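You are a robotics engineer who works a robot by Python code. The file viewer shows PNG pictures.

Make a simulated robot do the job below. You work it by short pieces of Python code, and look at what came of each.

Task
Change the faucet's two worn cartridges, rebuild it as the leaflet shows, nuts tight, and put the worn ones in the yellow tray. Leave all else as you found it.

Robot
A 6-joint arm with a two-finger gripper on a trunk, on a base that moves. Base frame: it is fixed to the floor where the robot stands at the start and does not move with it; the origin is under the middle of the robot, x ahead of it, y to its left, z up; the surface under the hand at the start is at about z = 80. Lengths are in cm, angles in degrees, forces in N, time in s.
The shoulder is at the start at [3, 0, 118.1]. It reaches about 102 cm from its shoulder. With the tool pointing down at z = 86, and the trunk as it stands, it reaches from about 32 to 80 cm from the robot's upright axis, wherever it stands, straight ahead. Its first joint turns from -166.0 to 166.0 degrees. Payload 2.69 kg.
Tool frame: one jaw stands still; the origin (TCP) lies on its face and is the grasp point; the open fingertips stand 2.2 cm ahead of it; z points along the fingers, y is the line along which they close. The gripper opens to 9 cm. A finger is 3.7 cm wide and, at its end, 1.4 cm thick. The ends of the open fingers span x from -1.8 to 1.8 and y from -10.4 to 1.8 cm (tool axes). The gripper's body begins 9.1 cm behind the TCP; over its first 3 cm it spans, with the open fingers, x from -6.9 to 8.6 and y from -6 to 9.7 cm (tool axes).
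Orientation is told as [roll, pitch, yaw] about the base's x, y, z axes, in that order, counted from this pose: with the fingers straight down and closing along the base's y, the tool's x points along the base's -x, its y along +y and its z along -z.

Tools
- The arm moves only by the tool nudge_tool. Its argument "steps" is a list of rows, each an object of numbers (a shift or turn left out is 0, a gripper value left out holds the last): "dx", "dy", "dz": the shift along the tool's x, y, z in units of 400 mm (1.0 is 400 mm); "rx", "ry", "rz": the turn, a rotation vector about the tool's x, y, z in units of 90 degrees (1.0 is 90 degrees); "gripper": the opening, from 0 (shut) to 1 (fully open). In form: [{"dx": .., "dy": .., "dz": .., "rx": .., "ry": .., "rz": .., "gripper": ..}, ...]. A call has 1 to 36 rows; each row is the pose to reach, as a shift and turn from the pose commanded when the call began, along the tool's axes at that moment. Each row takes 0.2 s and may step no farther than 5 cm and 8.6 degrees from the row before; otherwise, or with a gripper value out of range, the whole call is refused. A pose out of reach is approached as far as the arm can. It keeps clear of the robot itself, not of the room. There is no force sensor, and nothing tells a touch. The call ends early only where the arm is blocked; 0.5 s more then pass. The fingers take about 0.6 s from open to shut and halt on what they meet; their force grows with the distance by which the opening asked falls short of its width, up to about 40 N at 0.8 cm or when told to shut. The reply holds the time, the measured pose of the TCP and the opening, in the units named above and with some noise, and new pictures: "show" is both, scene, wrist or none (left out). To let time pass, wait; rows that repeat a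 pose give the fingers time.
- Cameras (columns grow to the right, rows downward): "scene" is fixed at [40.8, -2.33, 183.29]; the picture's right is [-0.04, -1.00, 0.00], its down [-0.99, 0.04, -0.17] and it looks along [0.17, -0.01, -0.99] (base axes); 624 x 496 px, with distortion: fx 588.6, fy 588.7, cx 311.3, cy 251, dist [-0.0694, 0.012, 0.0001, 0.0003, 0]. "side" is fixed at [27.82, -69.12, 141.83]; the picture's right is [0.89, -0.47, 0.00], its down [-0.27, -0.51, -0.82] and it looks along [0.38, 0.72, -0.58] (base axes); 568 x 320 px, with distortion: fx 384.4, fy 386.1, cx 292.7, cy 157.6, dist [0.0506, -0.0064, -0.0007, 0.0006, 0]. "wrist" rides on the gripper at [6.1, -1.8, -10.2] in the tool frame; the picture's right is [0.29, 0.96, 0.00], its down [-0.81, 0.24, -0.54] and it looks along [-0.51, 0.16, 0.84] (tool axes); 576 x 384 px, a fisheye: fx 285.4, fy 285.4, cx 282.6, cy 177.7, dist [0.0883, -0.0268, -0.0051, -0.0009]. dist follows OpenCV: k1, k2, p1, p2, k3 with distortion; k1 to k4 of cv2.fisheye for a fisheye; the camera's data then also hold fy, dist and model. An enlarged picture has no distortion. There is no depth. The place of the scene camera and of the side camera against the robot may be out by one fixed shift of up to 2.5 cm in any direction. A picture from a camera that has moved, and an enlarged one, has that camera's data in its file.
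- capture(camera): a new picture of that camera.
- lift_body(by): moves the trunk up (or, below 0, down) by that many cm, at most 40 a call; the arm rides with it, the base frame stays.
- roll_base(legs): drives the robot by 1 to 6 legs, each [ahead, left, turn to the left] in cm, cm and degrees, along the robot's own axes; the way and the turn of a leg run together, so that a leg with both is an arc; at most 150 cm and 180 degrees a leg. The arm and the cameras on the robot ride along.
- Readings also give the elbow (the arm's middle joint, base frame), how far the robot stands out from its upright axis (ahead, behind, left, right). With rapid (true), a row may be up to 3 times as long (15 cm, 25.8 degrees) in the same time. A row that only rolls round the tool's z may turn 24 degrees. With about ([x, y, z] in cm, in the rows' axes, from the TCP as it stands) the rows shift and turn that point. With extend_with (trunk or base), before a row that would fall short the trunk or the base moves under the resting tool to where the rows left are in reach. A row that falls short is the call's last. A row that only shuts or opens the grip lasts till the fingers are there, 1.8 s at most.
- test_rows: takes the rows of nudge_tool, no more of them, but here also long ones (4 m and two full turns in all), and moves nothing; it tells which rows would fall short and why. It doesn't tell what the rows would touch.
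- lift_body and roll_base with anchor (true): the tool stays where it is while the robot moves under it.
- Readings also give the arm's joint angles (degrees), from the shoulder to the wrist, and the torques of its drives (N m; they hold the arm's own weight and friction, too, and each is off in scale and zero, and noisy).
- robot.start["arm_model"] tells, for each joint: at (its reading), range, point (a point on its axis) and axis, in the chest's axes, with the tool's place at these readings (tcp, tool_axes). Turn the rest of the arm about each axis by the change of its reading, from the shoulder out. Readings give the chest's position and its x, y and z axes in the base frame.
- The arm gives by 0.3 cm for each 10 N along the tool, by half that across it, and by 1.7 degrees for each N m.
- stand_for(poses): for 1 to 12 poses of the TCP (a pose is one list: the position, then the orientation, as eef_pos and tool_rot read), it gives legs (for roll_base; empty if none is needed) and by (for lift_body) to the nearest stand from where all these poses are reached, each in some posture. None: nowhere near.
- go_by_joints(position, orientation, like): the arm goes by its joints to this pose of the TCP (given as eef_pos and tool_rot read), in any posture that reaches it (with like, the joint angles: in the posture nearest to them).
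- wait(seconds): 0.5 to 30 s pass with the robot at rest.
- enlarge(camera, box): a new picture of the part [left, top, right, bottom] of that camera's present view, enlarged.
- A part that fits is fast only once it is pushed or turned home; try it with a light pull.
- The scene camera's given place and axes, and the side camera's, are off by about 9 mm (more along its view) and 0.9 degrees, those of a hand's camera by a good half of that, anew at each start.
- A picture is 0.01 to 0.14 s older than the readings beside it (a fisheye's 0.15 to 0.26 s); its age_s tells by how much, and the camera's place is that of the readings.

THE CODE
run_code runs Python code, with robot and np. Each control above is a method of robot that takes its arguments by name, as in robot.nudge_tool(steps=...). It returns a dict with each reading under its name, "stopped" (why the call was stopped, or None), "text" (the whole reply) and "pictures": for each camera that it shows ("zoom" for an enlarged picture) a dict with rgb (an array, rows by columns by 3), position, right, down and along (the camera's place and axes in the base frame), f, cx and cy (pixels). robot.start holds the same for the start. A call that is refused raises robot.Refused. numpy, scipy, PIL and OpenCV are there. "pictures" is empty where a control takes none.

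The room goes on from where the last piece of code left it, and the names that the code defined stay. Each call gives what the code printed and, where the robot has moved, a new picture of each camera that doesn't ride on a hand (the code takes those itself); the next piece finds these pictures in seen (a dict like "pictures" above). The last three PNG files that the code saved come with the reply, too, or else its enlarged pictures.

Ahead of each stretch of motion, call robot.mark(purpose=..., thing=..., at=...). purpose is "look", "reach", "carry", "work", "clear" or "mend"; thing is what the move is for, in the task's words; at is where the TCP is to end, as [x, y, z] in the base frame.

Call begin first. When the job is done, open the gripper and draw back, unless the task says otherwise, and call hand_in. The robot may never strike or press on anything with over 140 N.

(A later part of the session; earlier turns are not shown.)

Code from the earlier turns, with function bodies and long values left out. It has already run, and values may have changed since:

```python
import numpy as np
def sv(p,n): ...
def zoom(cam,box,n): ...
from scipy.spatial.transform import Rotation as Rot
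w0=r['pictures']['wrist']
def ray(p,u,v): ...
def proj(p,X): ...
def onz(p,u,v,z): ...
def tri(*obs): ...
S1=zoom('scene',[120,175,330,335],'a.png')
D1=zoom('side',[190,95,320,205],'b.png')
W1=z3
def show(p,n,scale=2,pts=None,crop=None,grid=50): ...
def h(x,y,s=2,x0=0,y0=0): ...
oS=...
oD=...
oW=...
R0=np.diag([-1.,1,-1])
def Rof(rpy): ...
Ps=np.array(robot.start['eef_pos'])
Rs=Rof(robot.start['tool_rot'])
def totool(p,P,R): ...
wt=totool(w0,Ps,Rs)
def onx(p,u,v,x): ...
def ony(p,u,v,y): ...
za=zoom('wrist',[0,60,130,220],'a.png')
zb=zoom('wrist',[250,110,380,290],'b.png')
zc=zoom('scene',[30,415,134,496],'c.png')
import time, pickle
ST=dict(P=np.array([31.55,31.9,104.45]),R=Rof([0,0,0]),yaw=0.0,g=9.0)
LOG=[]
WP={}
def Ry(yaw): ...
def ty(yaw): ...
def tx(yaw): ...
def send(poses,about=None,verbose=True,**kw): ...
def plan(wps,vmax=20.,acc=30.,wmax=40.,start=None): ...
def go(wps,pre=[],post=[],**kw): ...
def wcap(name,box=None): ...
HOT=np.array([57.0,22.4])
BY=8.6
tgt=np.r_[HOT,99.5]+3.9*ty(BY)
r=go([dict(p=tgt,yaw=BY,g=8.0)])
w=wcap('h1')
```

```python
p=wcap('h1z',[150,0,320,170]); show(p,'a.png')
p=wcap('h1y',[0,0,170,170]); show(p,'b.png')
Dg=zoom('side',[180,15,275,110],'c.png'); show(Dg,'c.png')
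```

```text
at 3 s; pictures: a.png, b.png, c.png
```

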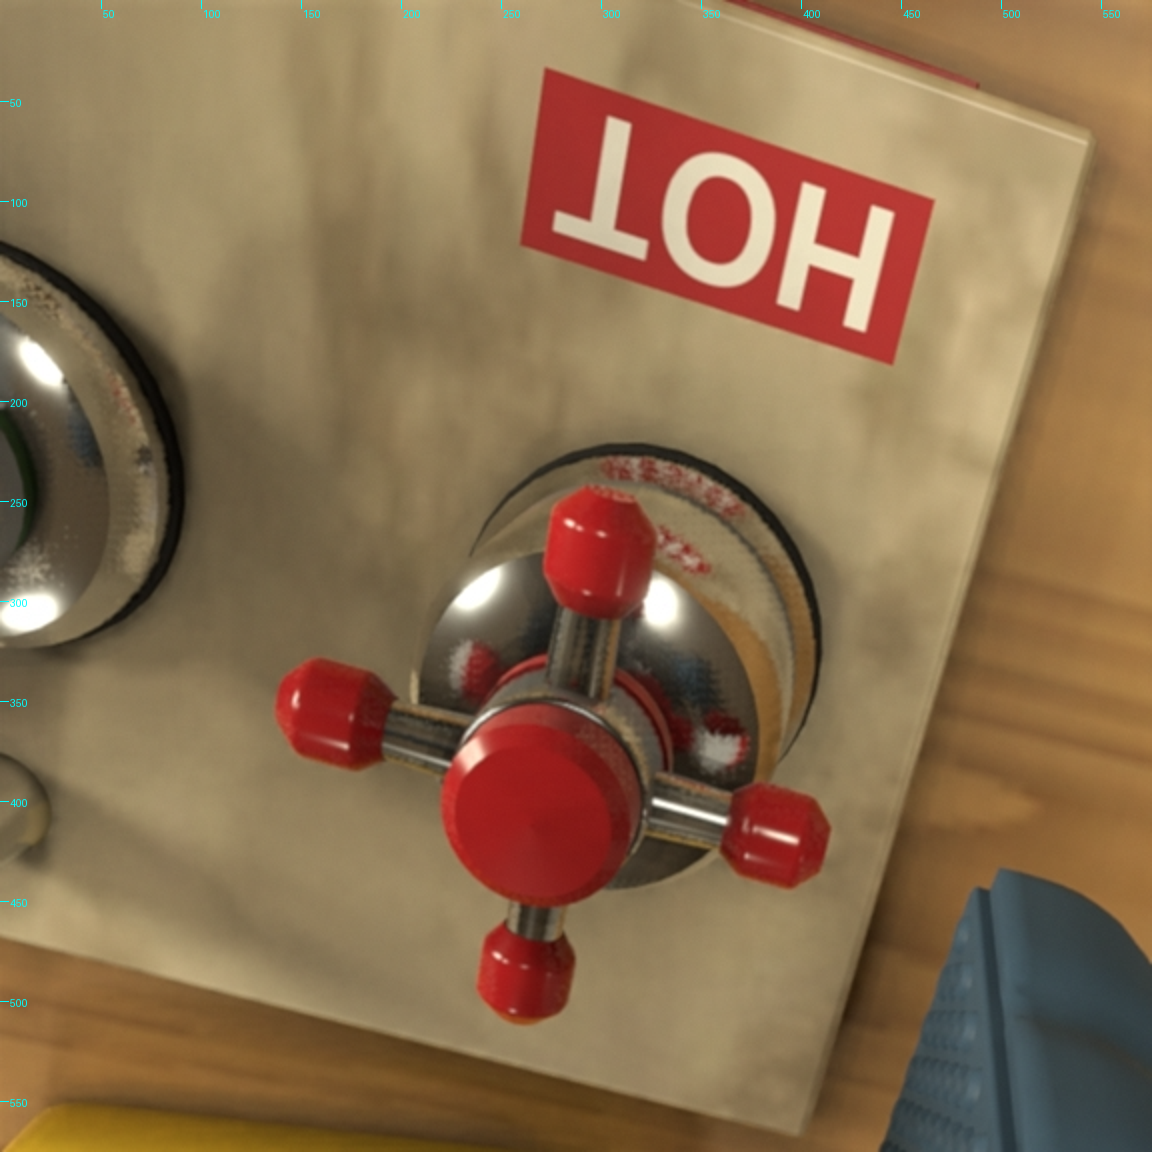

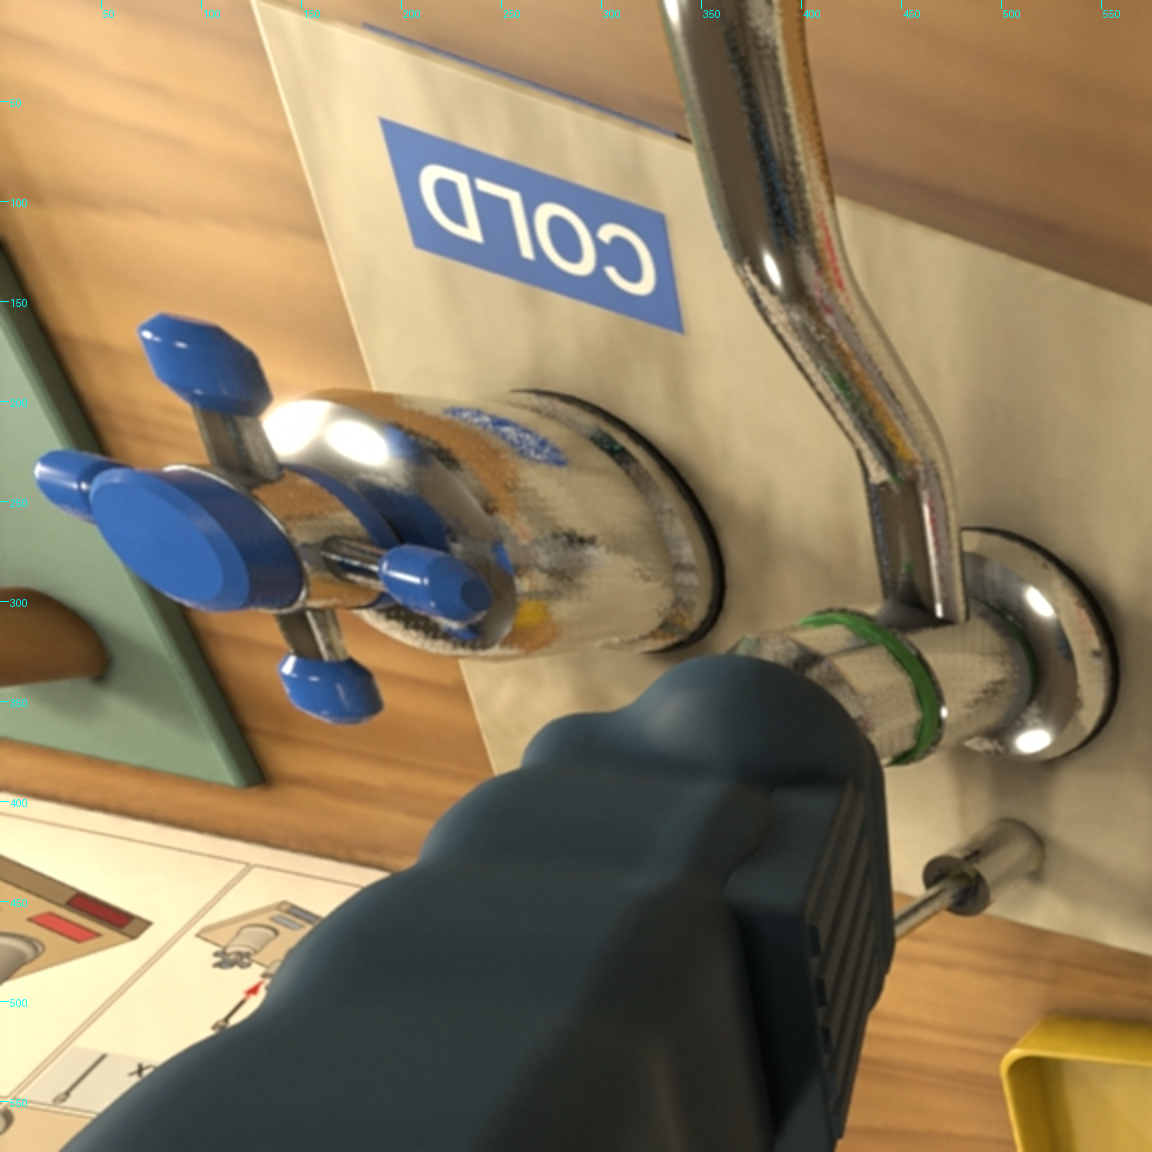

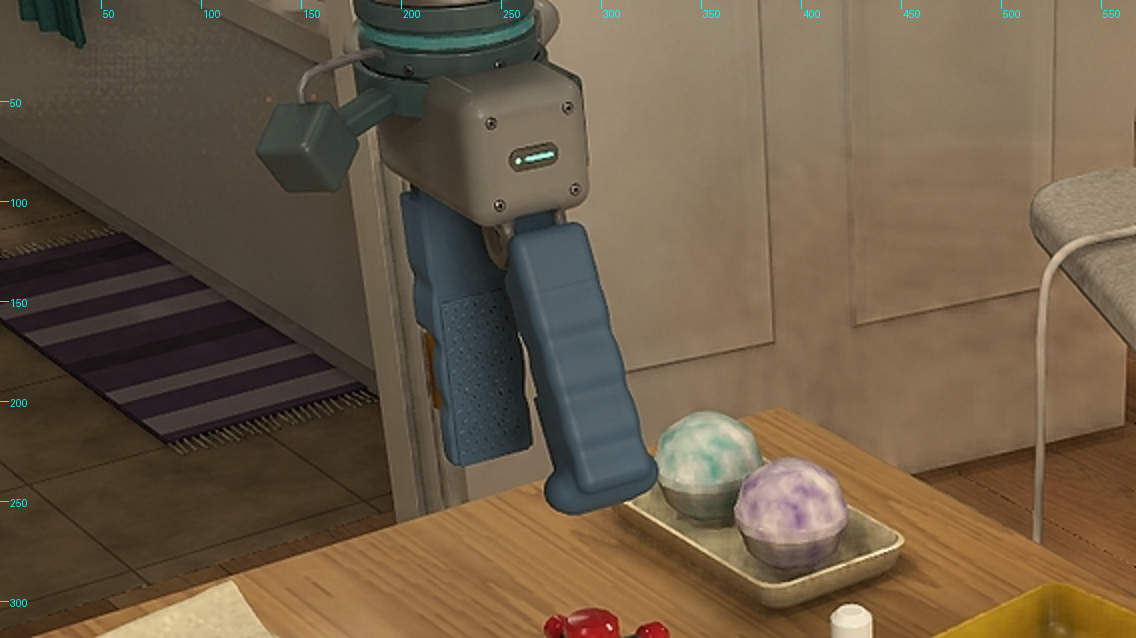

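```python
from scipy.optimize import least_squares
def Rcam(p): 
    M=np.stack([p['right'],p['down'],p['along']],1); u,s,vt=np.linalg.svd(M); return u@vt
for nm,rd in(('w0',robot.start),('h1',LOG[-1]['r'])):
    p=WP[nm];R=Rof(rd['tool_rot']);P=np.array(rd['eef_pos'])
    print(nm,'vs reading',R.T@(p['position']-P),np.round(Rot.from_matrix(R.T@Rcam(p)).as_euler('xyz',degrees=True),2),'vs cmd',p['cR'].T@(p['position']-p['cP']),np.round(Rot.from_matrix(p['cR'].T@Rcam(p)).as_euler('xyz',degrees=True),2))
print(np.round(WP['h1']['position'],3).tolist(),WP['h1z']['position'].tolist(),WP['h1']['age_s'],WP['h1z']['age_s'])
OBS=[]  # (camera kind, picture, point name, u, v)
def addobs(kind,p,d,s=2,x0=0,y0=0):
    for k,(x,y) in d.items(): OBS.append((kind,p,k,*h(x,y,s,x0,y0)))
addobs('scene',S1,oS);addobs('side',D1,oD);addobs('wrist',W1,oW)
addobs('wrist',WP['h1z'],dict(hFR=(545,67),hFL=(935,200),hBL=(893,366),hBR=(520,244),bFL=(1091,140),bBL=(801,1134),rF=(600,551),rR=(335,713),rL=(776,835),rB=(526,972),rC=(536,818)))
addobs('wrist',WP['h1y'],dict(cFR=(379,117),cFL=(665,215),cBL=(684,334),cBR=(415,247),uF=(205,365),uL=(435,584),uB=(330,688),uC=(158,539)))
TC=np.array([6.0,-1.9,-10.15]); 
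RC=np.stack([[0.29,0.96,0],[-0.81,0.24,-0.54],[-0.51,0.16,0.84]],1); u_,s_,vt_=np.linalg.svd(RC);RC=u_@vt_
def corr(p,x,kind):
    q=dict(p);R=Rcam(p)
    dR=Rot.from_rotvec(x[3:6],degrees=True).as_matrix()
    q['position']=np.array(p['position'])+(R@RC.T@x[:3] if kind=='wrist' else x[:3])
    R2=R@dR; q['right'],q['down'],q['along']=R2.T
    return q
CAL={k:np.zeros(6) for k in('wrist','scene','side')}
def ba(verbose=True,sp=0.08,sr=0.12):
    names=sorted({o[2] for o in OBS}); names=[n for n in names if sum(o[2]==n for o in OBS)>=2]
    views=sorted({o[1]['li'] for o in OBS if o[0]=='wrist'})
    X0=[tri(*[(corr(o[1],CAL[o[0]],o[0]),o[3],o[4]) for o in OBS if o[2]==n])[0] for n in names]
    x0=np.r_[CAL['wrist'],CAL['scene'],CAL['side'],np.zeros(6*len(views)),np.ravel(X0)]
    groups={}
    for o in OBS:
        if o[2] in names: groups.setdefault(id(o[1]),[]).append(o)
    nv=18+6*len(views)
    def res(x,det=False):
        C=dict(wrist=x[:6],scene=x[6:12],side=x[12:18]);X=x[nv:].reshape(-1,3);out=[];D=[]
        for g in groups.values():
            kind,p=g[0][:2];c=C[kind]
            if kind=='wrist': j=views.index(p['li']); c=c+x[18+6*j:24+6*j]
            q=corr(p,c,kind);uv=proj(q,X[[names.index(o[2]) for o in g]])
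            e=uv-np.array([o[3:5] for o in g]);out.append(e.ravel()/1.0)
            if det: D+=[(kind,p.get('li'),o[2],np.round(ee,1).tolist()) for o,ee in zip(g,e) if np.linalg.norm(ee)>1.5]
        if det: return D
        out+= [x[:3]/0.3,x[3:6]/0.4,x[6:9]/1.5,x[9:12]/0.6,x[12:15]/1.5,x[15:18]/0.6,(x[18:nv].reshape(-1,6)/np.r_[[sp]*3,[sr]*3]).ravel()]
        fl=[X[names.index(n),2] for n in names if n[0] in 'bhc' and n[1] in 'FB' and len(n)==3]
        out.append((np.array(fl)-np.mean(fl))/0.04)
        return np.concatenate(out)
    s=least_squares(res,x0,loss='soft_l1',f_scale=2.0)
    x=s.x; CAL.update(wrist=x[:6],scene=x[6:12],side=x[12:18])
    cov=np.linalg.inv(s.jac.T@s.jac);sd=np.sqrt(np.diag(cov))
    PT=dict(zip(names,x[nv:].reshape(-1,3)))
    if verbose:
        print('cost',s.cost);print(CAL,'sd wrist',sd[:6]);print('views',views,'\n',x[18:nv].reshape(-1,6));print(res(x,True))
        for i,n in enumerate(names): print(n,PT[n],sd[nv+3*i:nv+3*i+3])
    return PT,dict(zip(views,x[18:nv].reshape(-1,6)))
PT,VW=ba()
```

```text
w0 vs reading [  6.01  -2.06 -10.19] [-32.68   0.02  73.2 ] vs cmd [  5.91  -1.85 -10.22] [-32.43  -0.11  73.2 ]
h1 vs reading [  6.07  -1.78 -10.2 ] [-32.44   0.19  73.2 ] vs cmd [  5.99  -1.94 -10.06] [-32.47  -0.03  73.4 ]
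[50.78, 23.44, 109.56] [50.78, 23.44, 109.56] 0.228 0.228
cost 20.148430235317655
{'wrist': array([ 0.11, -0.06, -0.12,  0.25, -0.04, -0.14]), 'scene': array([ 1.24, -0.13, -3.25,  0.4 , -0.36, -0.59]), 'side': array([ 0.38,  0.63, -0.77,  0.31,  0.69,  0.11])} sd wrist [0.29 0.28 0.3  0.21 0.19 0.23]
views [-1, 0] 
 [[ 0.02  0.02  0.01  0.04  0.03  0.02]
 [-0.02 -0.03 -0.02 -0.02 -0.03 -0.03]]
[('wrist', -1, 'bFL', [-1.7, 0.8]), ('wrist', -1, 'rB', [-0.8, -1.6])]
bBL [65.68 28.11 82.72] [0.35 0.31 0.36]
bBR [70.42 -1.28 82.71] [0.39 0.38 0.36]
bFL [49.18 25.44 82.69] [0.32 0.3  0.36]
bFR [53.83 -3.9  82.72] [0.36 0.38 0.36]
cBL [56.14  4.08 82.73] [0.34 0.35 0.36]
cBR [57.03 -1.4  82.73] [0.35 0.37 0.36]
cFL [54.01  3.75 82.74] [0.34 0.35 0.36]
cFR [54.9  -1.75 82.72] [0.35 0.38 0.36]
hBL [52.94 24.1  82.73] [0.32 0.3  0.36]
hBR [53.81 18.58 82.73] [0.32 0.31 0.36]
hFL [50.77 23.76 82.74] [0.32 0.3  0.36]
hFR [51.66 18.25 82.74] [0.32 0.31 0.36]
knob [65.48 13.01 94.32] [0.34 0.33 0.35]
rB [60.93 22.56 90.05] [0.33 0.31 0.35]
rC [58.18 22.1  91.59] [0.32 0.3  0.35]
rF [55.5  21.65 89.99] [0.32 0.3  0.35]
rL [57.73 24.81 90.09] [0.32 0.3  0.35]
rR [58.61 19.38 90.08] [0.32 0.31 0.35]
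sp [59.85 12.06 91.86] [0.33 0.32 0.35]
uB [64.16  2.52 89.97] [0.35 0.36 0.35]
uC [61.36  2.1  91.65] [0.34 0.36 0.34]
uF [58.74  1.66 89.97] [0.34 0.36 0.34]
uL [60.97  4.81 90.01] [0.34 0.35 0.34]
uR [61.85 -0.61 90.  ] [0.35 0.37 0.36]
at 3 s; pictures: none, as the robot has not moved
```

```python
p=wcap('pad',[220,110,390,290]); show(p,'a.png')
p=wcap('padtip',[260,110,340,190]); show(p,'b.png')
Dg2=zoom('side',[200,45,260,98],'c.png'); show(Dg2,'c.png')
```

```text
at 3 s; pictures: a.png, b.png, c.png
```

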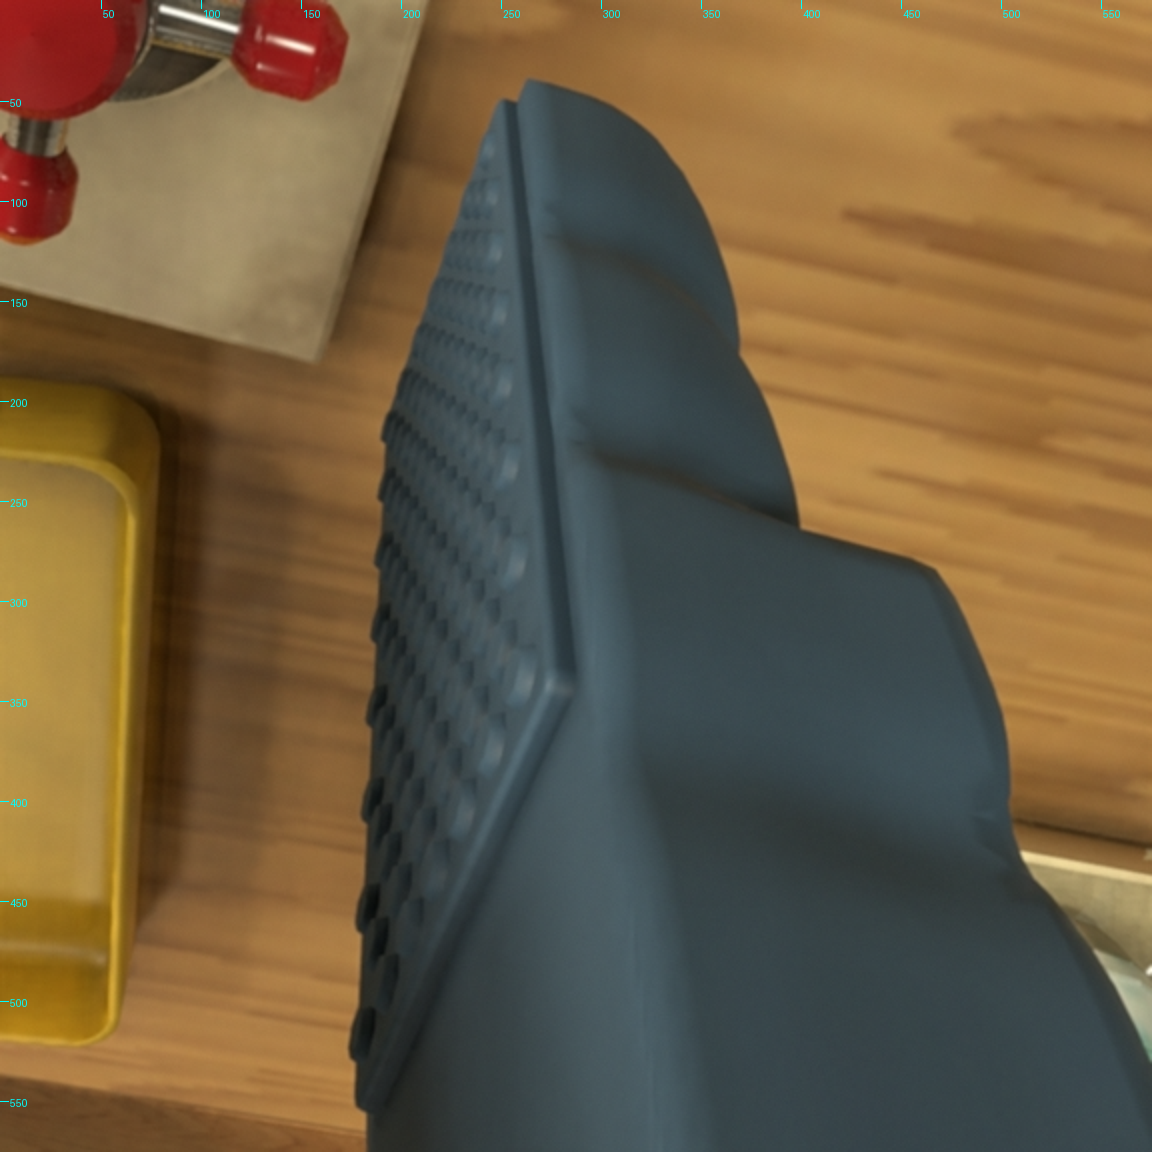

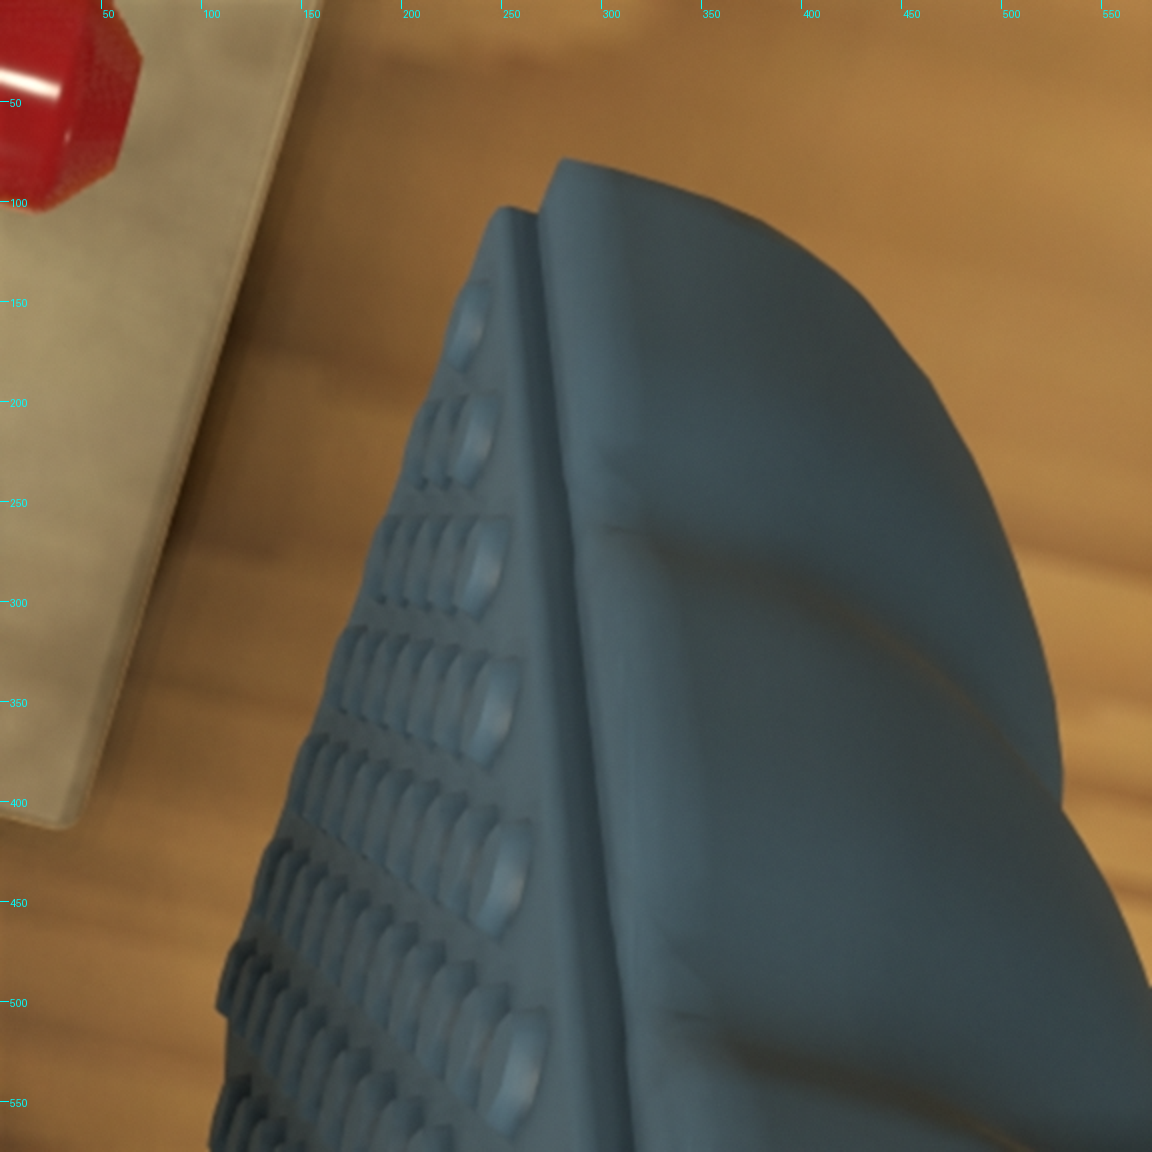

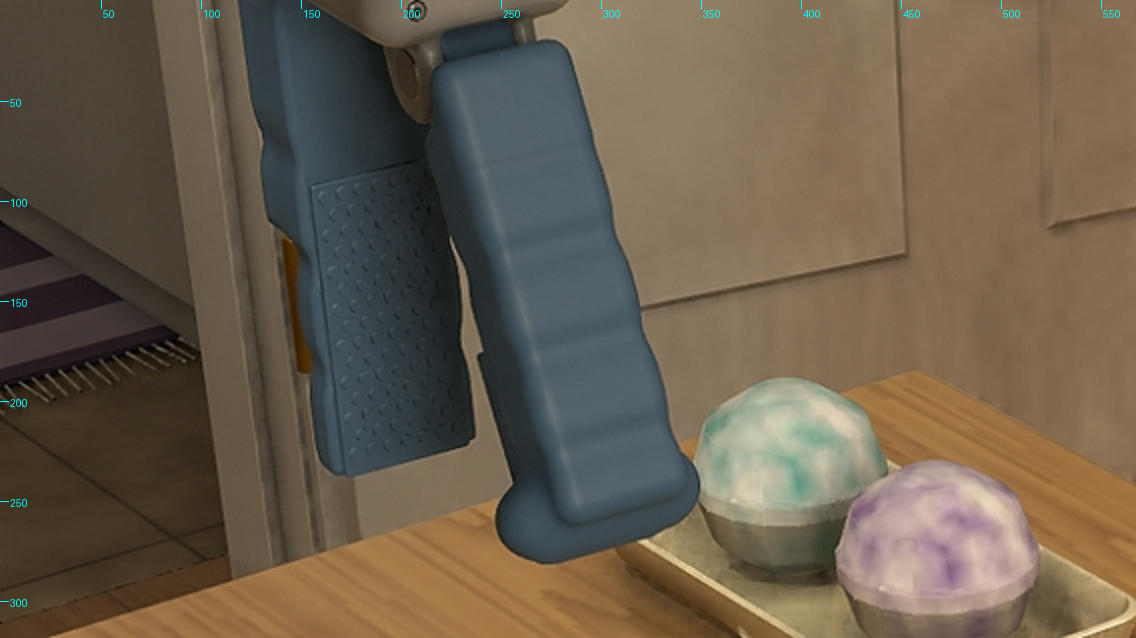

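```python
TC0=np.array([6.1,-1.8,-10.2]); RC0=Rot.from_euler('xyz',[-32.45,0,73.25],degrees=True).as_matrix(); print(RC0.T)
def rv(x): return Rot.from_rotvec(x,degrees=True).as_matrix()
def toolfromcam(p):
    R=Rcam(p)@RC0.T; return np.array(p['position'])-R@TC0,R
def prior_pose(p):
    # mean of the pose from the picture, the reading and the command
    rd=LOG[p['li']]['r'] if p['li']>=0 else robot.start
    P1,R1=toolfromcam(p);P2,R2=np.array(rd['eef_pos']),Rof(rd['tool_rot'])
    return (P1+P2)/2,Rot.from_matrix([R1,R2]).mean().as_matrix()
def wcam(p,P=None,R=None,m=None):
    m=CAL['wrist'] if m is None else m
    if P is None: P,R=VP.get(p['li']) or prior_pose(p)
    q=dict(p);q['position']=P+R@(TC0+m[:3]);q['right'],q['down'],q['along']=(R@RC0@rv(m[3:6])).T
    return q
def tcam(p,m=None): return wcam(p,np.zeros(3),np.eye(3),m)
def fcam(p,kind): return corr(p,CAL[kind],kind)
VP={}
TOBS=[]
def addt(kind,p,d,li,s=2):
    for k,(x,y) in d.items(): TOBS.append((kind,p,k,*h(x,y,s),li))
addt('wrist',WP['pad'],dict(NT=(503,99),NR=(553,680),FR=(356,1105),FT=(386,425)),0)
addt('side',Dg2,dict(NT=(347,475),FT=(470,445),NR=(313,187)),0)
addt('scene',zc,dict(FT=(135,116)),-1,s=1)
PAD=np.array([1.45,-3.8])
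def ba(verbose=True,sp=0.08,sr=0.12):
    global PAD
    names=sorted({o[2] for o in OBS}); names=[n for n in names if sum(o[2]==n for o in OBS)>=2]
    vp={o[1]['li']:prior_pose(o[1]) for o in OBS if o[0]=='wrist'}; views=sorted(vp)
    X0=[tri(*[(wcam(o[1]) if o[0]=='wrist' else fcam(o[1],o[0]),o[3],o[4]) for o in OBS if o[2]==n])[0] for n in names]
    x0=np.r_[CAL['wrist'],CAL['scene'],CAL['side'],PAD,np.zeros(6*len(views)),np.ravel(X0)]
    groups={}
    for o in OBS:
        if o[2] in names: groups.setdefault(id(o[1]),[]).append(o)
    nv=20+6*len(views)
    def pose(x,li):
        j=views.index(li);d=x[20+6*j:26+6*j];P,R=vp[li];return P+d[:3],R@rv(d[3:])
    def res(x,det=False):
        C=dict(wrist=x[:6],scene=x[6:12],side=x[12:18]);X=x[nv:].reshape(-1,3);out=[];D=[]
        for g in groups.values():
            kind,p=g[0][:2]
            q=wcam(p,*pose(x,p['li']),C[kind]) if kind=='wrist' else corr(p,C[kind],kind)
            uv=proj(q,X[[names.index(o[2]) for o in g]])
            e=uv-np.array([o[3:5] for o in g]);out.append(e.ravel()/1.0)
            if det: D+=[(kind,p.get('li'),o[2],np.round(ee,1).tolist()) for o,ee in zip(g,e) if np.linalg.norm(ee)>1.5]
        a,z0=x[18:20];tp=dict(NT=[a,.03,2.18],FT=[-a,.03,2.18],NR=[a,.03,z0],FR=[-a,.03,z0])
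        for kind,p,k,u,v,li in TOBS:
            if kind=='wrist': e=proj(tcam(p,C[kind]),tp[k])[0]-[u,v]
            else: P,R=pose(x,li); e=proj(corr(p,C[kind],kind),P+R@tp[k])[0]-[u,v]
            out.append(e/(4 if (k=='FT' and kind=='wrist') else 1.5))
            if det: D.append((kind,k,np.round(e,1).tolist()))
        if det: return D
        out+= [x[:3]/0.3,x[3:6]/0.4,x[6:9]/1.8,x[9:12]/0.6,x[12:15]/1.5,x[15:18]/0.6,(x[20:nv].reshape(-1,6)/np.r_[[sp]*3,[sr]*3]).ravel()]
        fl=[X[names.index(n),2] for n in names if n[0] in 'bhc' and n[1] in 'FB' and len(n)==3]
        out.append((np.array(fl)-np.mean(fl))/0.04)
        return np.concatenate(out)
    s=least_squares(res,x0,loss='soft_l1',f_scale=2.0,x_scale='jac',max_nfev=40)
    x=s.x; CAL.update(wrist=x[:6],scene=x[6:12],side=x[12:18]);PAD=x[18:20]
    cov=np.linalg.inv(s.jac.T@s.jac);sd=np.sqrt(np.diag(cov))
    PT=dict(zip(names,x[nv:].reshape(-1,3)))
    for li in views: VP[li]=pose(x,li)
    if verbose:
        print('cost',s.cost);print(CAL,'sd wrist',sd[:6],'pad',PAD);print('views',views,'\n',x[20:nv].reshape(-1,6));print(res(x,True))
        for i,n in enumerate(names): print(n,PT[n],sd[nv+3*i:nv+3*i+3])
    return PT
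PT=ba()
print(VP[0][0],LOG[0]['P'])
```

```text
[[ 0.29  0.96  0.  ]
 [-0.81  0.24 -0.54]
 [-0.51  0.15  0.84]]
cost 22.676404918137642
{'wrist': array([-0.15, -0.06,  0.18,  0.09, -0.04, -0.27]), 'scene': array([ 1.58,  0.06, -3.32,  0.4 , -0.24, -0.61]), 'side': array([ 0.54,  0.47, -0.95,  0.33,  0.77, -0.01])} sd wrist [0.07 0.03 0.09 0.18 0.15 0.18] pad [ 1.51 -4.45]
views [-1, 0] 
 [[-0.05 -0.02 -0.02 -0.02  0.01  0.02]
 [ 0.04  0.02  0.03 -0.02  0.03  0.03]]
[('wrist', -1, 'bFL', [-1.8, 1.0]), ('wrist', -1, 'rB', [-0.8, -1.7]), ('wrist', 'NT', [-1.6, -0.2]), ('wrist', 'NR', [-0.6, -0.4]), ('wrist', 'FR', [1.8, 0.6]), ('wrist', 'FT', [0.9, -1.5]), ('side', 'NT', [0.4, 0.7]), ('side', 'FT', [-0.2, -0.9]), ('side', 'NR', [-0.2, 0.4]), ('scene', 'FT', [-0.3, -0.4])]
bBL [66.07 28.19 82.37] [0.15 0.11 0.14]
bBR [70.83 -1.28 82.37] [0.2  0.19 0.14]
bFL [49.52 25.49 82.33] [0.09 0.09 0.14]
bFR [54.19 -3.91 82.37] [0.16 0.19 0.14]
cBL [56.52  4.08 82.38] [0.14 0.15 0.14]
cBR [57.41 -1.4  82.38] [0.15 0.18 0.14]
cFL [54.38  3.76 82.39] [0.13 0.15 0.14]
cFR [55.28 -1.76 82.37] [0.15 0.18 0.14]
hBL [53.29 24.16 82.38] [0.1  0.09 0.14]
hBR [54.17 18.63 82.38] [0.11 0.1  0.14]
hFL [51.12 23.81 82.39] [0.1  0.09 0.14]
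hFR [52.02 18.29 82.39] [0.1  0.1  0.14]
knob [65.86 13.05 94.03] [0.15 0.13 0.13]
rB [61.29 22.62 89.72] [0.12 0.09 0.13]
rC [58.53 22.16 91.27] [0.1  0.09 0.12]
rF [55.85 21.71 89.66] [0.1  0.09 0.12]
rL [58.08 24.88 89.75] [0.1  0.09 0.12]
rR [58.97 19.43 89.76] [0.11 0.1  0.12]
sp [60.21 12.1  91.56] [0.13 0.12 0.12]
uB [64.54  2.53 89.67] [0.16 0.16 0.13]
uC [61.73  2.12 91.35] [0.15 0.16 0.12]
uF [59.11  1.68 89.66] [0.14 0.16 0.13]
uL [61.34  4.84 89.7 ] [0.14 0.15 0.13]
uR [62.23 -0.6  89.68] [0.17 0.17 0.17]
[56.6  26.11 99.39] [56.42 26.26 99.5 ]
at 3 s; pictures: none, as the robot has not moved
```

```python
def rayseg(o,d,A,B):
    ts=np.linspace(0,1,41)[:,None]; Q=A+(B-A)*ts-o
    return np.min(np.linalg.norm(Q-np.outer(Q@d,d),axis=1))
sil=[]
def fixedtool(p,kind,li): return totool(fcam(p,kind),*VP[li])
for x,y in [(640,690),(680,664),(740,655),(790,665),(830,692),(860,728),(885,780),(894,930)]: sil.append((1,ray(tcam(WP['h1y']),*h(x,y))))
for x,y in [(205,146),(235,120),(272,111),(320,120),(355,141),(385,170),(405,200),(422,330)]: sil.append((0,ray(tcam(WP['za']),x,y)))
for x,y in [(496,518),(505,545),(545,562),(600,552),(660,534),(690,515),(699,487),(688,458),(510,485)]: sil.append((1,ray(fixedtool(Dg2,'side',0),*h(x,y))))
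for x,y in [(493,130),(505,98),(535,86),(565,97),(578,125),(497,291),(528,307),(560,293)]: sil.append((0,ray(fixedtool(zc,'scene',-1),x,y)))
def rs(x):
    return [rayseg(*od,np.array([x[4],x[2*k],x[2*k+1]]),np.array([-x[4],x[2*k],x[2*k+1]]))-x[5] for k,od in sil]
s=least_squares(rs,[-9.7,.5,-8.7,1,1.1,.75]);print(s.x,np.round(s.fun,2))
for xx in(1.4,1.6,1.8): print(onx(tcam(WP['h1']),27,305,xx))
print(tri((tcam(WP['h1']),27,305),(fixedtool(Dg2,'side',0),*h(405,72))))
# pad of the moving finger
for nm,uvs in (('h1y',[h(857,787),h(803,920),h(835,1140)]),('za',[(380,205),(358,296),(393,480)])):
    print(nm,[onx(tcam(WP[nm]),*uv,xx) for uv,xx in zip(uvs,(1.2,1.2,-1.2))])
print(tri((tcam(WP['h1y']),*h(803,920)),(fixedtool(Dg2,'side',0),*h(478,355))))
```

```text
[-9.91 -0.68 -8.93 -0.13  1.32  0.96] [ 0.11  0.07  0.05  0.06  0.   -0.03  0.06  0.04  0.05  0.04  0.05  0.02 -0.03 -0.03  0.08  0.05  0.01  0.01 -0.06  0.02  0.01 -0.04 -0.06 -0.07
 -0.02 -0.09 -0.02 -0.07 -0.1  -0.09 -0.04  0.03  0.01]
[ 1.4  -4.79 -8.35]
[ 1.6  -4.66 -8.42]
[ 1.8  -4.53 -8.49]
(array([ 1.38, -4.8 , -8.35]), [0.01, 0.01])
h1y [array([ 1.2 , -8.16,  0.05]), array([ 1.2 , -6.91, -2.81]), array([-1.2 , -6.84, -2.88])]
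za [array([ 1.2 , -9.28, -0.3 ]), array([ 1.2 , -7.76, -2.84]), array([-1.2 , -7.39, -3.33])]
(array([ 1.35, -6.78, -2.99]), [0.03, 0.03])
at 3 s; pictures: none, as the robot has not moved
```

```python
S2=zoom('scene',[395,265,624,365],'a.png');show(S2,'a.png')
D2=zoom('side',[225,175,395,320],'b.png');show(D2,'b.png')
D3=zoom('side',[250,125,305,180],'c.png');show(D3,'c.png')
```

```text
at 3 s; pictures: a.png, b.png, c.png
```

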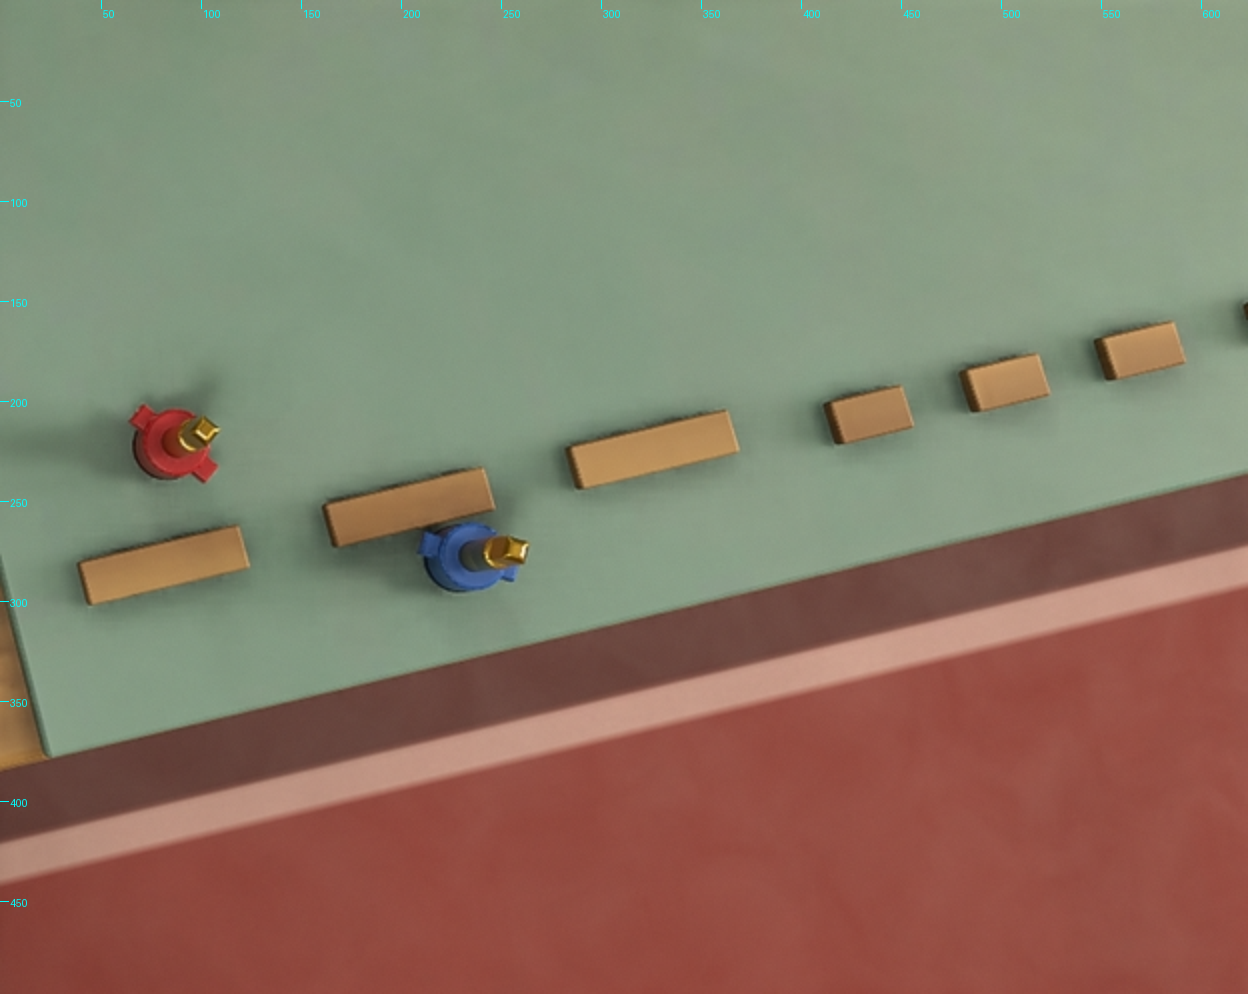

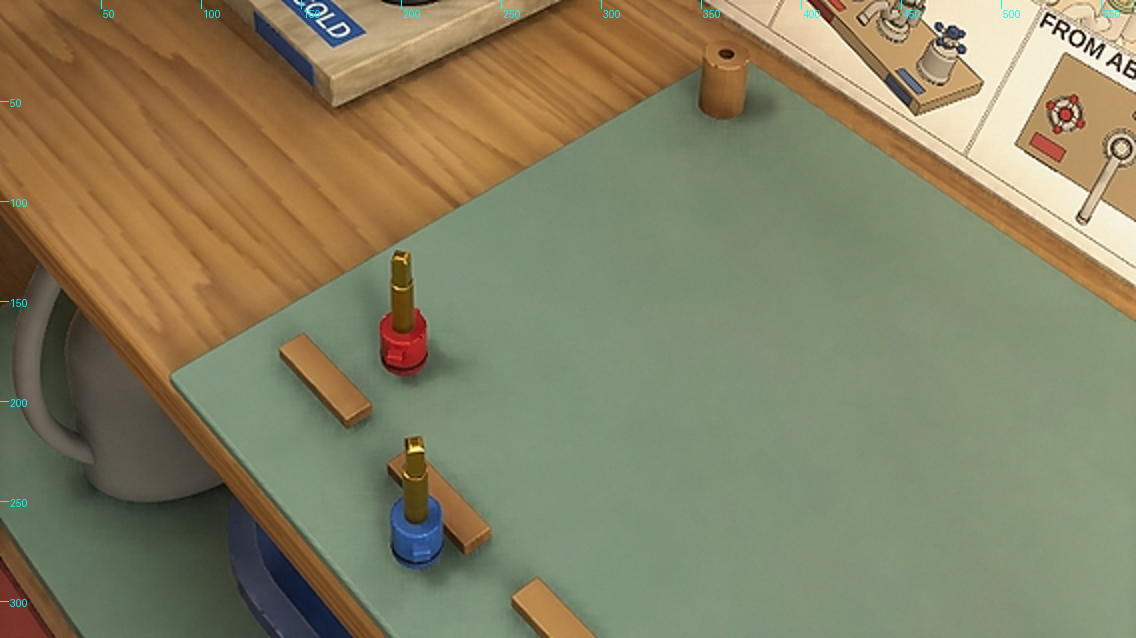

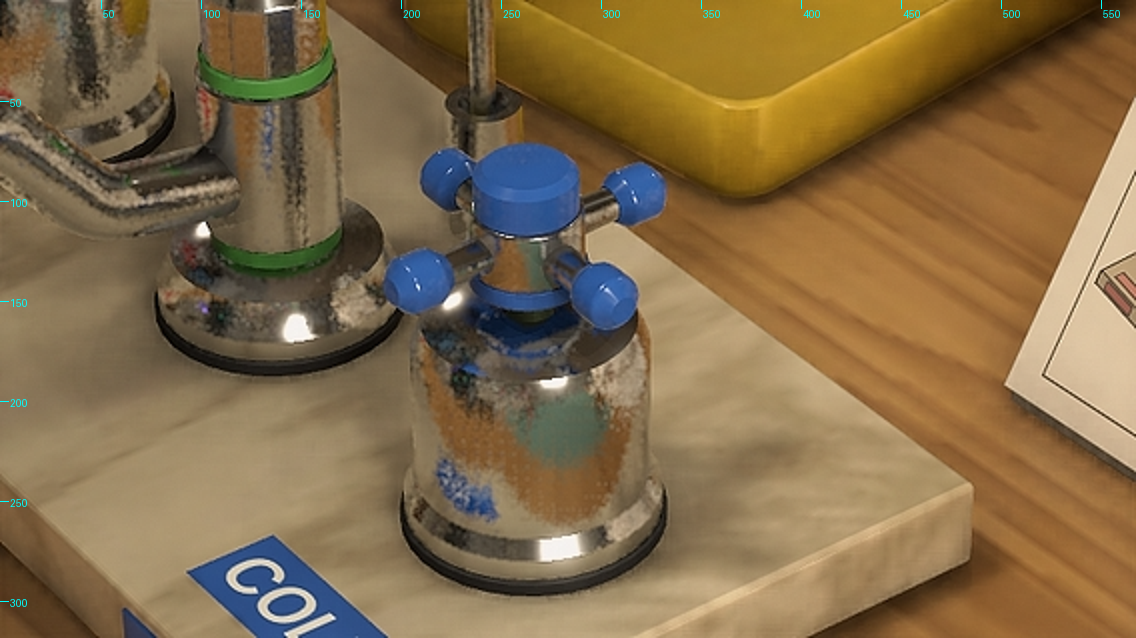

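```python
S3=zoom('scene',[340,145,420,210],'a.png');show(S3,'a.png')
addobs('scene',S2,dict(l1BL=(82,563),l1BR=(238,526),l1FR=(249,566),l1FL=(92,604),l2BL=(327,505),l2BR=(485,467),l2FR=(495,508),l2FL=(337,546),l3BL=(572,447),l3FL=(582,488),matFL=(49,756),nRed=(205,429),nBlue=(517,550)))
addobs('side',D2,dict(l1BL=(303,333),l1BR=(372,404),l1FR=(347,418),l1FL=(279,346),l2BR=(491,529),l2FR=(467,544),l2FL=(387,462),l3BL=(538,577),l3FL=(512,595),matFL=(171,374),nRed=(401,256),nBlue=(414,442)))
PT=ba(False)
for k in PT:
    if k[0] in 'lmn': print(k,PT[k])
print(CAL)
d3=fcam(D3,'side')
COLD=np.mean([PT[k][:2] for k in('uF','uB','uL','uR')],0);HOT=np.mean([PT[k][:2] for k in('rF','rB','rL','rR')],0);print(HOT,COLD)
def oncyl(p,u,v,C,r):
    o,d=ray(p,u,v);oc=o[:2]-C;a=d[:2]@d[:2];b=oc@d[:2];c=oc@oc-r*r
    t=(-b-np.sqrt(max(b*b-a*c,0)))/a;return o+d*t
def radial(p,u,v,C):
    o,d=ray(p,u,v);t=(C-o[:2])@d[:2]/(d[:2]@d[:2]);X=o+d*t;return np.linalg.norm(X[:2]-C),X[2]
for n,uv in dict(capL=(472,190),capR=(579,190),covL=(412,400),covR=(651,400),flL=(401,520),flR=(668,520)).items(): print(n,radial(d3,*h(*uv),COLD))
for n,uv,r_ in(('cap bottom',(527,235),1.1),('ring top',(528,294),1.2),('ring bottom',(528,311),1.2),('shoulder',(532,385),2.45),('flange top',(534,560),2.75),('gasket top',(534,581),2.75),('gasket bot',(534,595),2.8)): print(n,oncyl(d3,*h(*uv),COLD,r_)[2])
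```

```text
l1BL [ 46.27 -18.6   81.45]
l1BR [ 47.31 -23.59  81.37]
l1FL [ 44.99 -18.84  81.5 ]
l1FR [ 46.04 -23.83  81.45]
l2BR [ 48.93 -31.5   81.35]
l2FL [ 46.59 -26.65  81.4 ]
l2FR [ 47.67 -31.7   81.43]
l3BL [ 49.49 -34.29  81.37]
l3FL [ 48.21 -34.5   81.37]
matFL [ 40.36 -17.37  80.65]
nBlue [ 46.08 -30.48  87.32]
nRed [ 49.89 -21.52  87.25]
{'wrist': array([-0.15, -0.06,  0.18,  0.08, -0.05, -0.26]), 'scene': array([ 1.56,  0.06, -3.32,  0.4 , -0.24, -0.59]), 'side': array([ 0.67,  0.44, -1.04,  0.36,  0.69, -0.01])}
[58.55 22.16] [61.8   2.11]
capL (np.float64(1.112534707343066), np.float64(90.801730645064))
capR (np.float64(1.0954740445106397), np.float64(90.74146739882772))
covL (np.float64(2.535219219597954), np.float64(85.57915711038585))
covR (np.float64(2.5571223229498177), np.float64(85.42337513073939))
flL (np.float64(2.8860914079947038), np.float64(82.41835569457795))
flR (np.float64(2.9111069082793417), np.float64(82.22855901703008))
cap bottom 90.36965186313127
ring top 88.9780773402983
ring bottom 88.55345146187251
shoulder 87.5547892306391
flange top 83.24689338199309
gasket top 82.68759143291138
gasket bot 82.35133886248887
at 3 s; pictures: a.png
```

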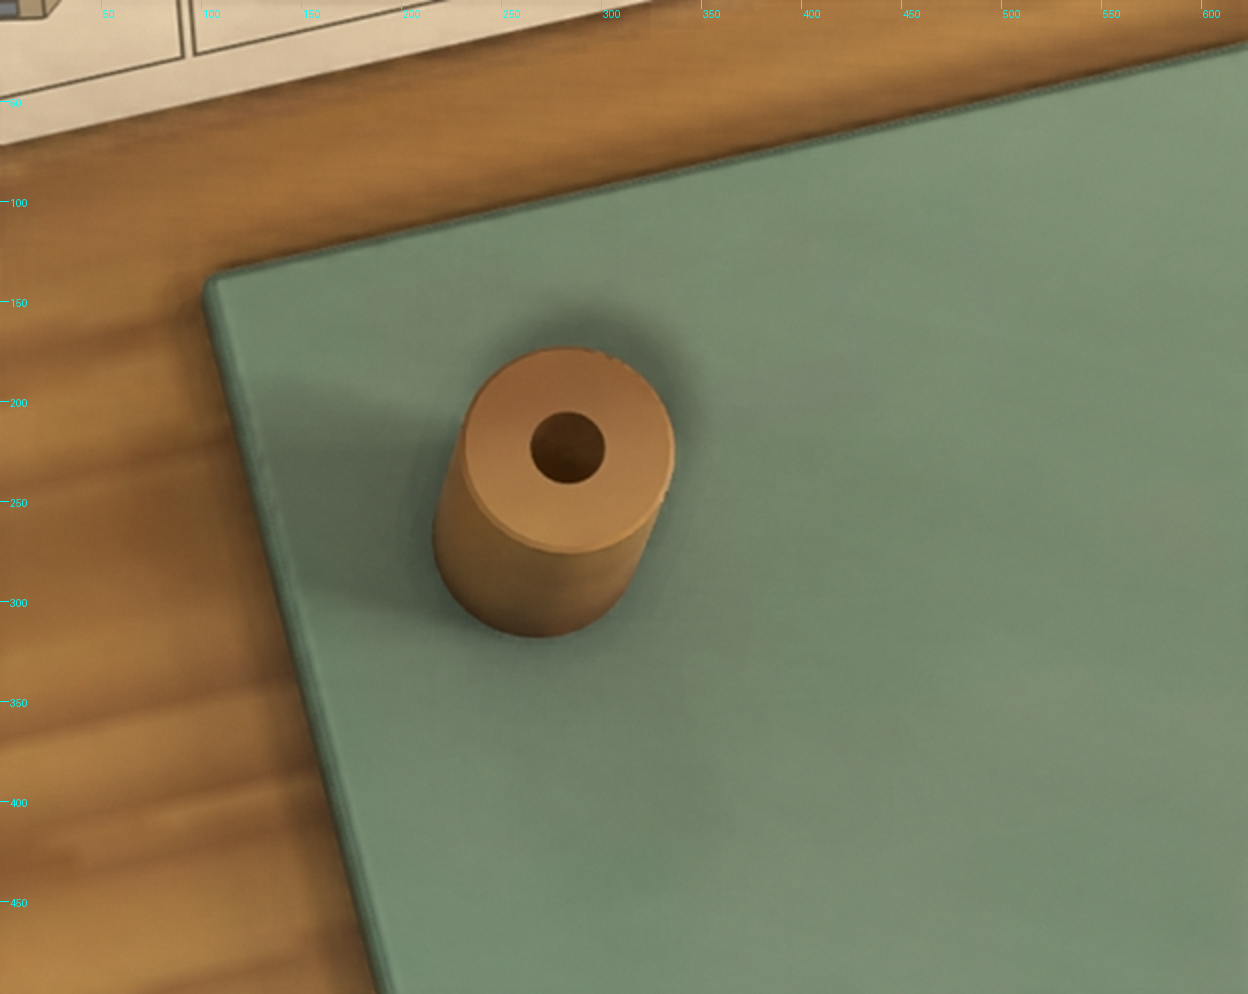

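```python
ST['tilt']=0.0
def Rt(yaw,tilt=0.): return Ry(yaw)@rv([-tilt,0,0])
def send(poses,verbose=True,**kw):
    """poses: list of (P,yaw,tilt,g in cm)"""
    rows=[]
    for P,yw,tl,g in poses:
        R=Rt(yw,tl)
        d=ST['R'].T@(np.array(P)-ST['P'])/40
        v=Rot.from_matrix(ST['R'].T@R).as_rotvec(degrees=True)/90
        rows.append(dict(dx=float(d[0]),dy=float(d[1]),dz=float(d[2]),rx=float(v[0]),ry=float(v[1]),rz=float(v[2]),gripper=float(np.clip(g/9,0,1))))
    if kw.pop('test',False): return robot.test_rows(steps=rows)
    r=robot.nudge_tool(steps=rows,**kw)
    P,yw,tl,g=poses[-1]
    ST.update(P=np.array(P,float),R=Rt(yw,tl),yaw=float(yw),tilt=float(tl),g=g)
    LOG.append(dict(P=ST['P'].copy(),R=ST['R'].copy(),yaw=ST['yaw'],tilt=tl,g=g,r={k:v for k,v in r.items() if k!='pictures'}))
    if verbose:
        er=Rot.from_matrix(Rof(r['tool_rot'])@ST['R'].T).as_rotvec(degrees=True)
        print(f"[{len(LOG)-1}] t",r['t'],'rows',len(rows),'stopped',r['stopped'],'| cmd',ST['P'],round(yw,1),round(tl,1),'| err',np.array(r['eef_pos'])-ST['P'],er,'w',r['width'])
        print('   q',r['joint angles'],'tau',r['joint torques'],'chest',r['chest position'])
        if r['stopped']: print(r['text'])
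    return r
def cur(): return (ST['P'].copy(),ST['yaw'],ST['tilt'],ST['g'])
def plan(wps,vmax=22.,acc=35.,wmax=41.,start=None):
    P0,y0,t0,g0=start if start else cur()
    pts=[np.r_[P0,y0,t0]]
    for w in wps: pts.append(np.r_[w['p'],w.get('yaw',pts[-1][3]),w.get('tilt',pts[-1][4])])
    pts=np.array(pts,float); n=len(wps); k=vmax/wmax
    def ln(d): return np.maximum(np.maximum(np.linalg.norm(d[...,:3],axis=-1),np.linalg.norm(d[...,3:],axis=-1)*k),1e-9)
    L=[float(ln(pts[i+1]-pts[i])) for i in range(n)]
    rad=[0]+[min(wps[i].get('r',0),L[i]*(0.5 if i>0 else .95),L[i+1]*(0.5 if i+1<n-1 else .95)) for i in range(n-1)]+[0]
    D=[];U=[]
    for i in range(n):
        a=rad[i]/L[i]; b=1-rad[i+1]/L[i]
        for s in np.linspace(a,b,max(3,int(L[i]*(b-a)/0.02))): D.append(pts[i]+(pts[i+1]-pts[i])*s);U.append(i+min(s,.9999))
        if i<n-1 and rad[i+1]>0:
            A=pts[i]+(pts[i+1]-pts[i])*b;B=pts[i+1];c=rad[i+1]/L[i+1];C=pts[i+1]+(pts[i+2]-pts[i+1])*c
            for s in np.linspace(0,1,max(4,int(rad[i+1]*100)))[1:-1]:
                D.append((1-s)**2*A+2*s*(1-s)*B+s*s*C);U.append(i+b+(1-b+c)*s)
    D=np.array(D);U=np.array(U); ds=ln(np.diff(D,axis=0))
    v=np.array([min(vmax,wps[min(int(u),n-1)].get('v',vmax)) for u in U],float); v[0]=0;v[-1]=0
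    for i in range(len(v)-1): v[i+1]=min(v[i+1],np.sqrt(v[i]**2+2*acc*ds[i]))
    for i in range(len(v)-2,-1,-1): v[i]=min(v[i],np.sqrt(v[i+1]**2+2*acc*ds[i]))
    t=np.r_[0,np.cumsum(ds/np.maximum((v[1:]+v[:-1])/2,1e-3))]
    N=max(1,int(np.ceil(t[-1]/0.2))); out=[]
    for tt in np.linspace(0,t[-1],N+1)[1:]:
        q=np.array([np.interp(tt,t,D[:,j]) for j in range(5)]);u=np.interp(tt,t,U)
        g=g0
        for i,w in enumerate(wps):
            if 'g' in w and u>=i+w.get('gf',0)-1e-3: g=w['g']
        out.append((q[:3],float(q[3]),float(q[4]),g))
    return out
def run(ps):
    r=None;ps=list(ps)
    while ps:
        n=min(36,len(ps))
        while abs(ps[n-1][1]-ST['yaw'])>175: n-=1
        r=send(ps[:n]); ps=ps[n:]
        if r['stopped']: break
    return r
def go(wps,pre=[],post=[],**kw):
    return run(list(pre)+plan(wps,start=pre[-1] if pre else None,**kw)+list(post))
PIV=np.array([-4.8,-8.35]);ARM=9.21;CR=0.92
def capsule(w):
    yc=-w-CR; return np.array([yc,PIV[1]+np.sqrt(ARM**2-(yc-PIV[0])**2)])
def gripoff(width,tilt):
    """for an upright thing of this width: (y0,z0) of its axis at the bar's height, from the TCP, and the opening"""
    th=np.radians(tilt)
    def f(w):
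        yc,zc=capsule(w);y0=yc*np.cos(th)+zc*np.sin(th);z0=-yc*np.sin(th)+zc*np.cos(th);return z0*np.tan(th)-(y0+CR),z0
    from scipy.optimize import brentq
    w=brentq(lambda w:f(w)[0]-width,0,9.5);z0=f(w)[1]
    return z0*np.tan(th)-width/2,z0,w
def tcp_for(C,zc,width,yaw,tilt=0,clear=0):
    y0,z0,w=gripoff(width,tilt); return np.r_[C[:2],zc+z0]+(clear-y0)*ty(yaw)
BY=9.1; UP=np.array([0,0,1.])
print(gripoff(6.85,7))
G=tcp_for(HOT,89.8,6.85,BY,7,0.35); print(G)
robot.mark(purpose='reach',thing='hot handle',at=G.tolist())
r=go([dict(p=G+4*UP,yaw=BY,tilt=7,r=2),dict(p=G,v=6)])
time.sleep(0.4)
p=wcap('h2');sv(p,'a.png')
p=wcap('h2z',[90,0,330,220]); show(p,'b.png',pts=proj(wcam(p),[PT[k] for k in('rF','rB','rL','rR','rC','hBL','hBR','bBL')]))
Dg3=zoom('side',[200,70,270,140],'c.png'); show(Dg3,'c.png')
```

```text
(np.float64(-3.2623747849770446), np.float64(1.3244760890708052), 6.792083598253072)
[57.97 25.72 91.12]
[1] t 4.8 rows 7 stopped None | cmd [57.97 25.72 91.12] 9.1 7.0 | err [-0.02 -0.03 -0.23] [-0.11  0.08 -0.2 ] w 8.02
   q [-22.5, 49.5, 0.0, 92.5, 11.3, 36.8, 4.6] tau [1.05, -31.4, -0.84, -7.32, 0.14, -0.21, -0.01] chest [0.38, 0.19, 118.53]
at 5 s; pictures: scene, side, a.png, b.png, c.png
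```

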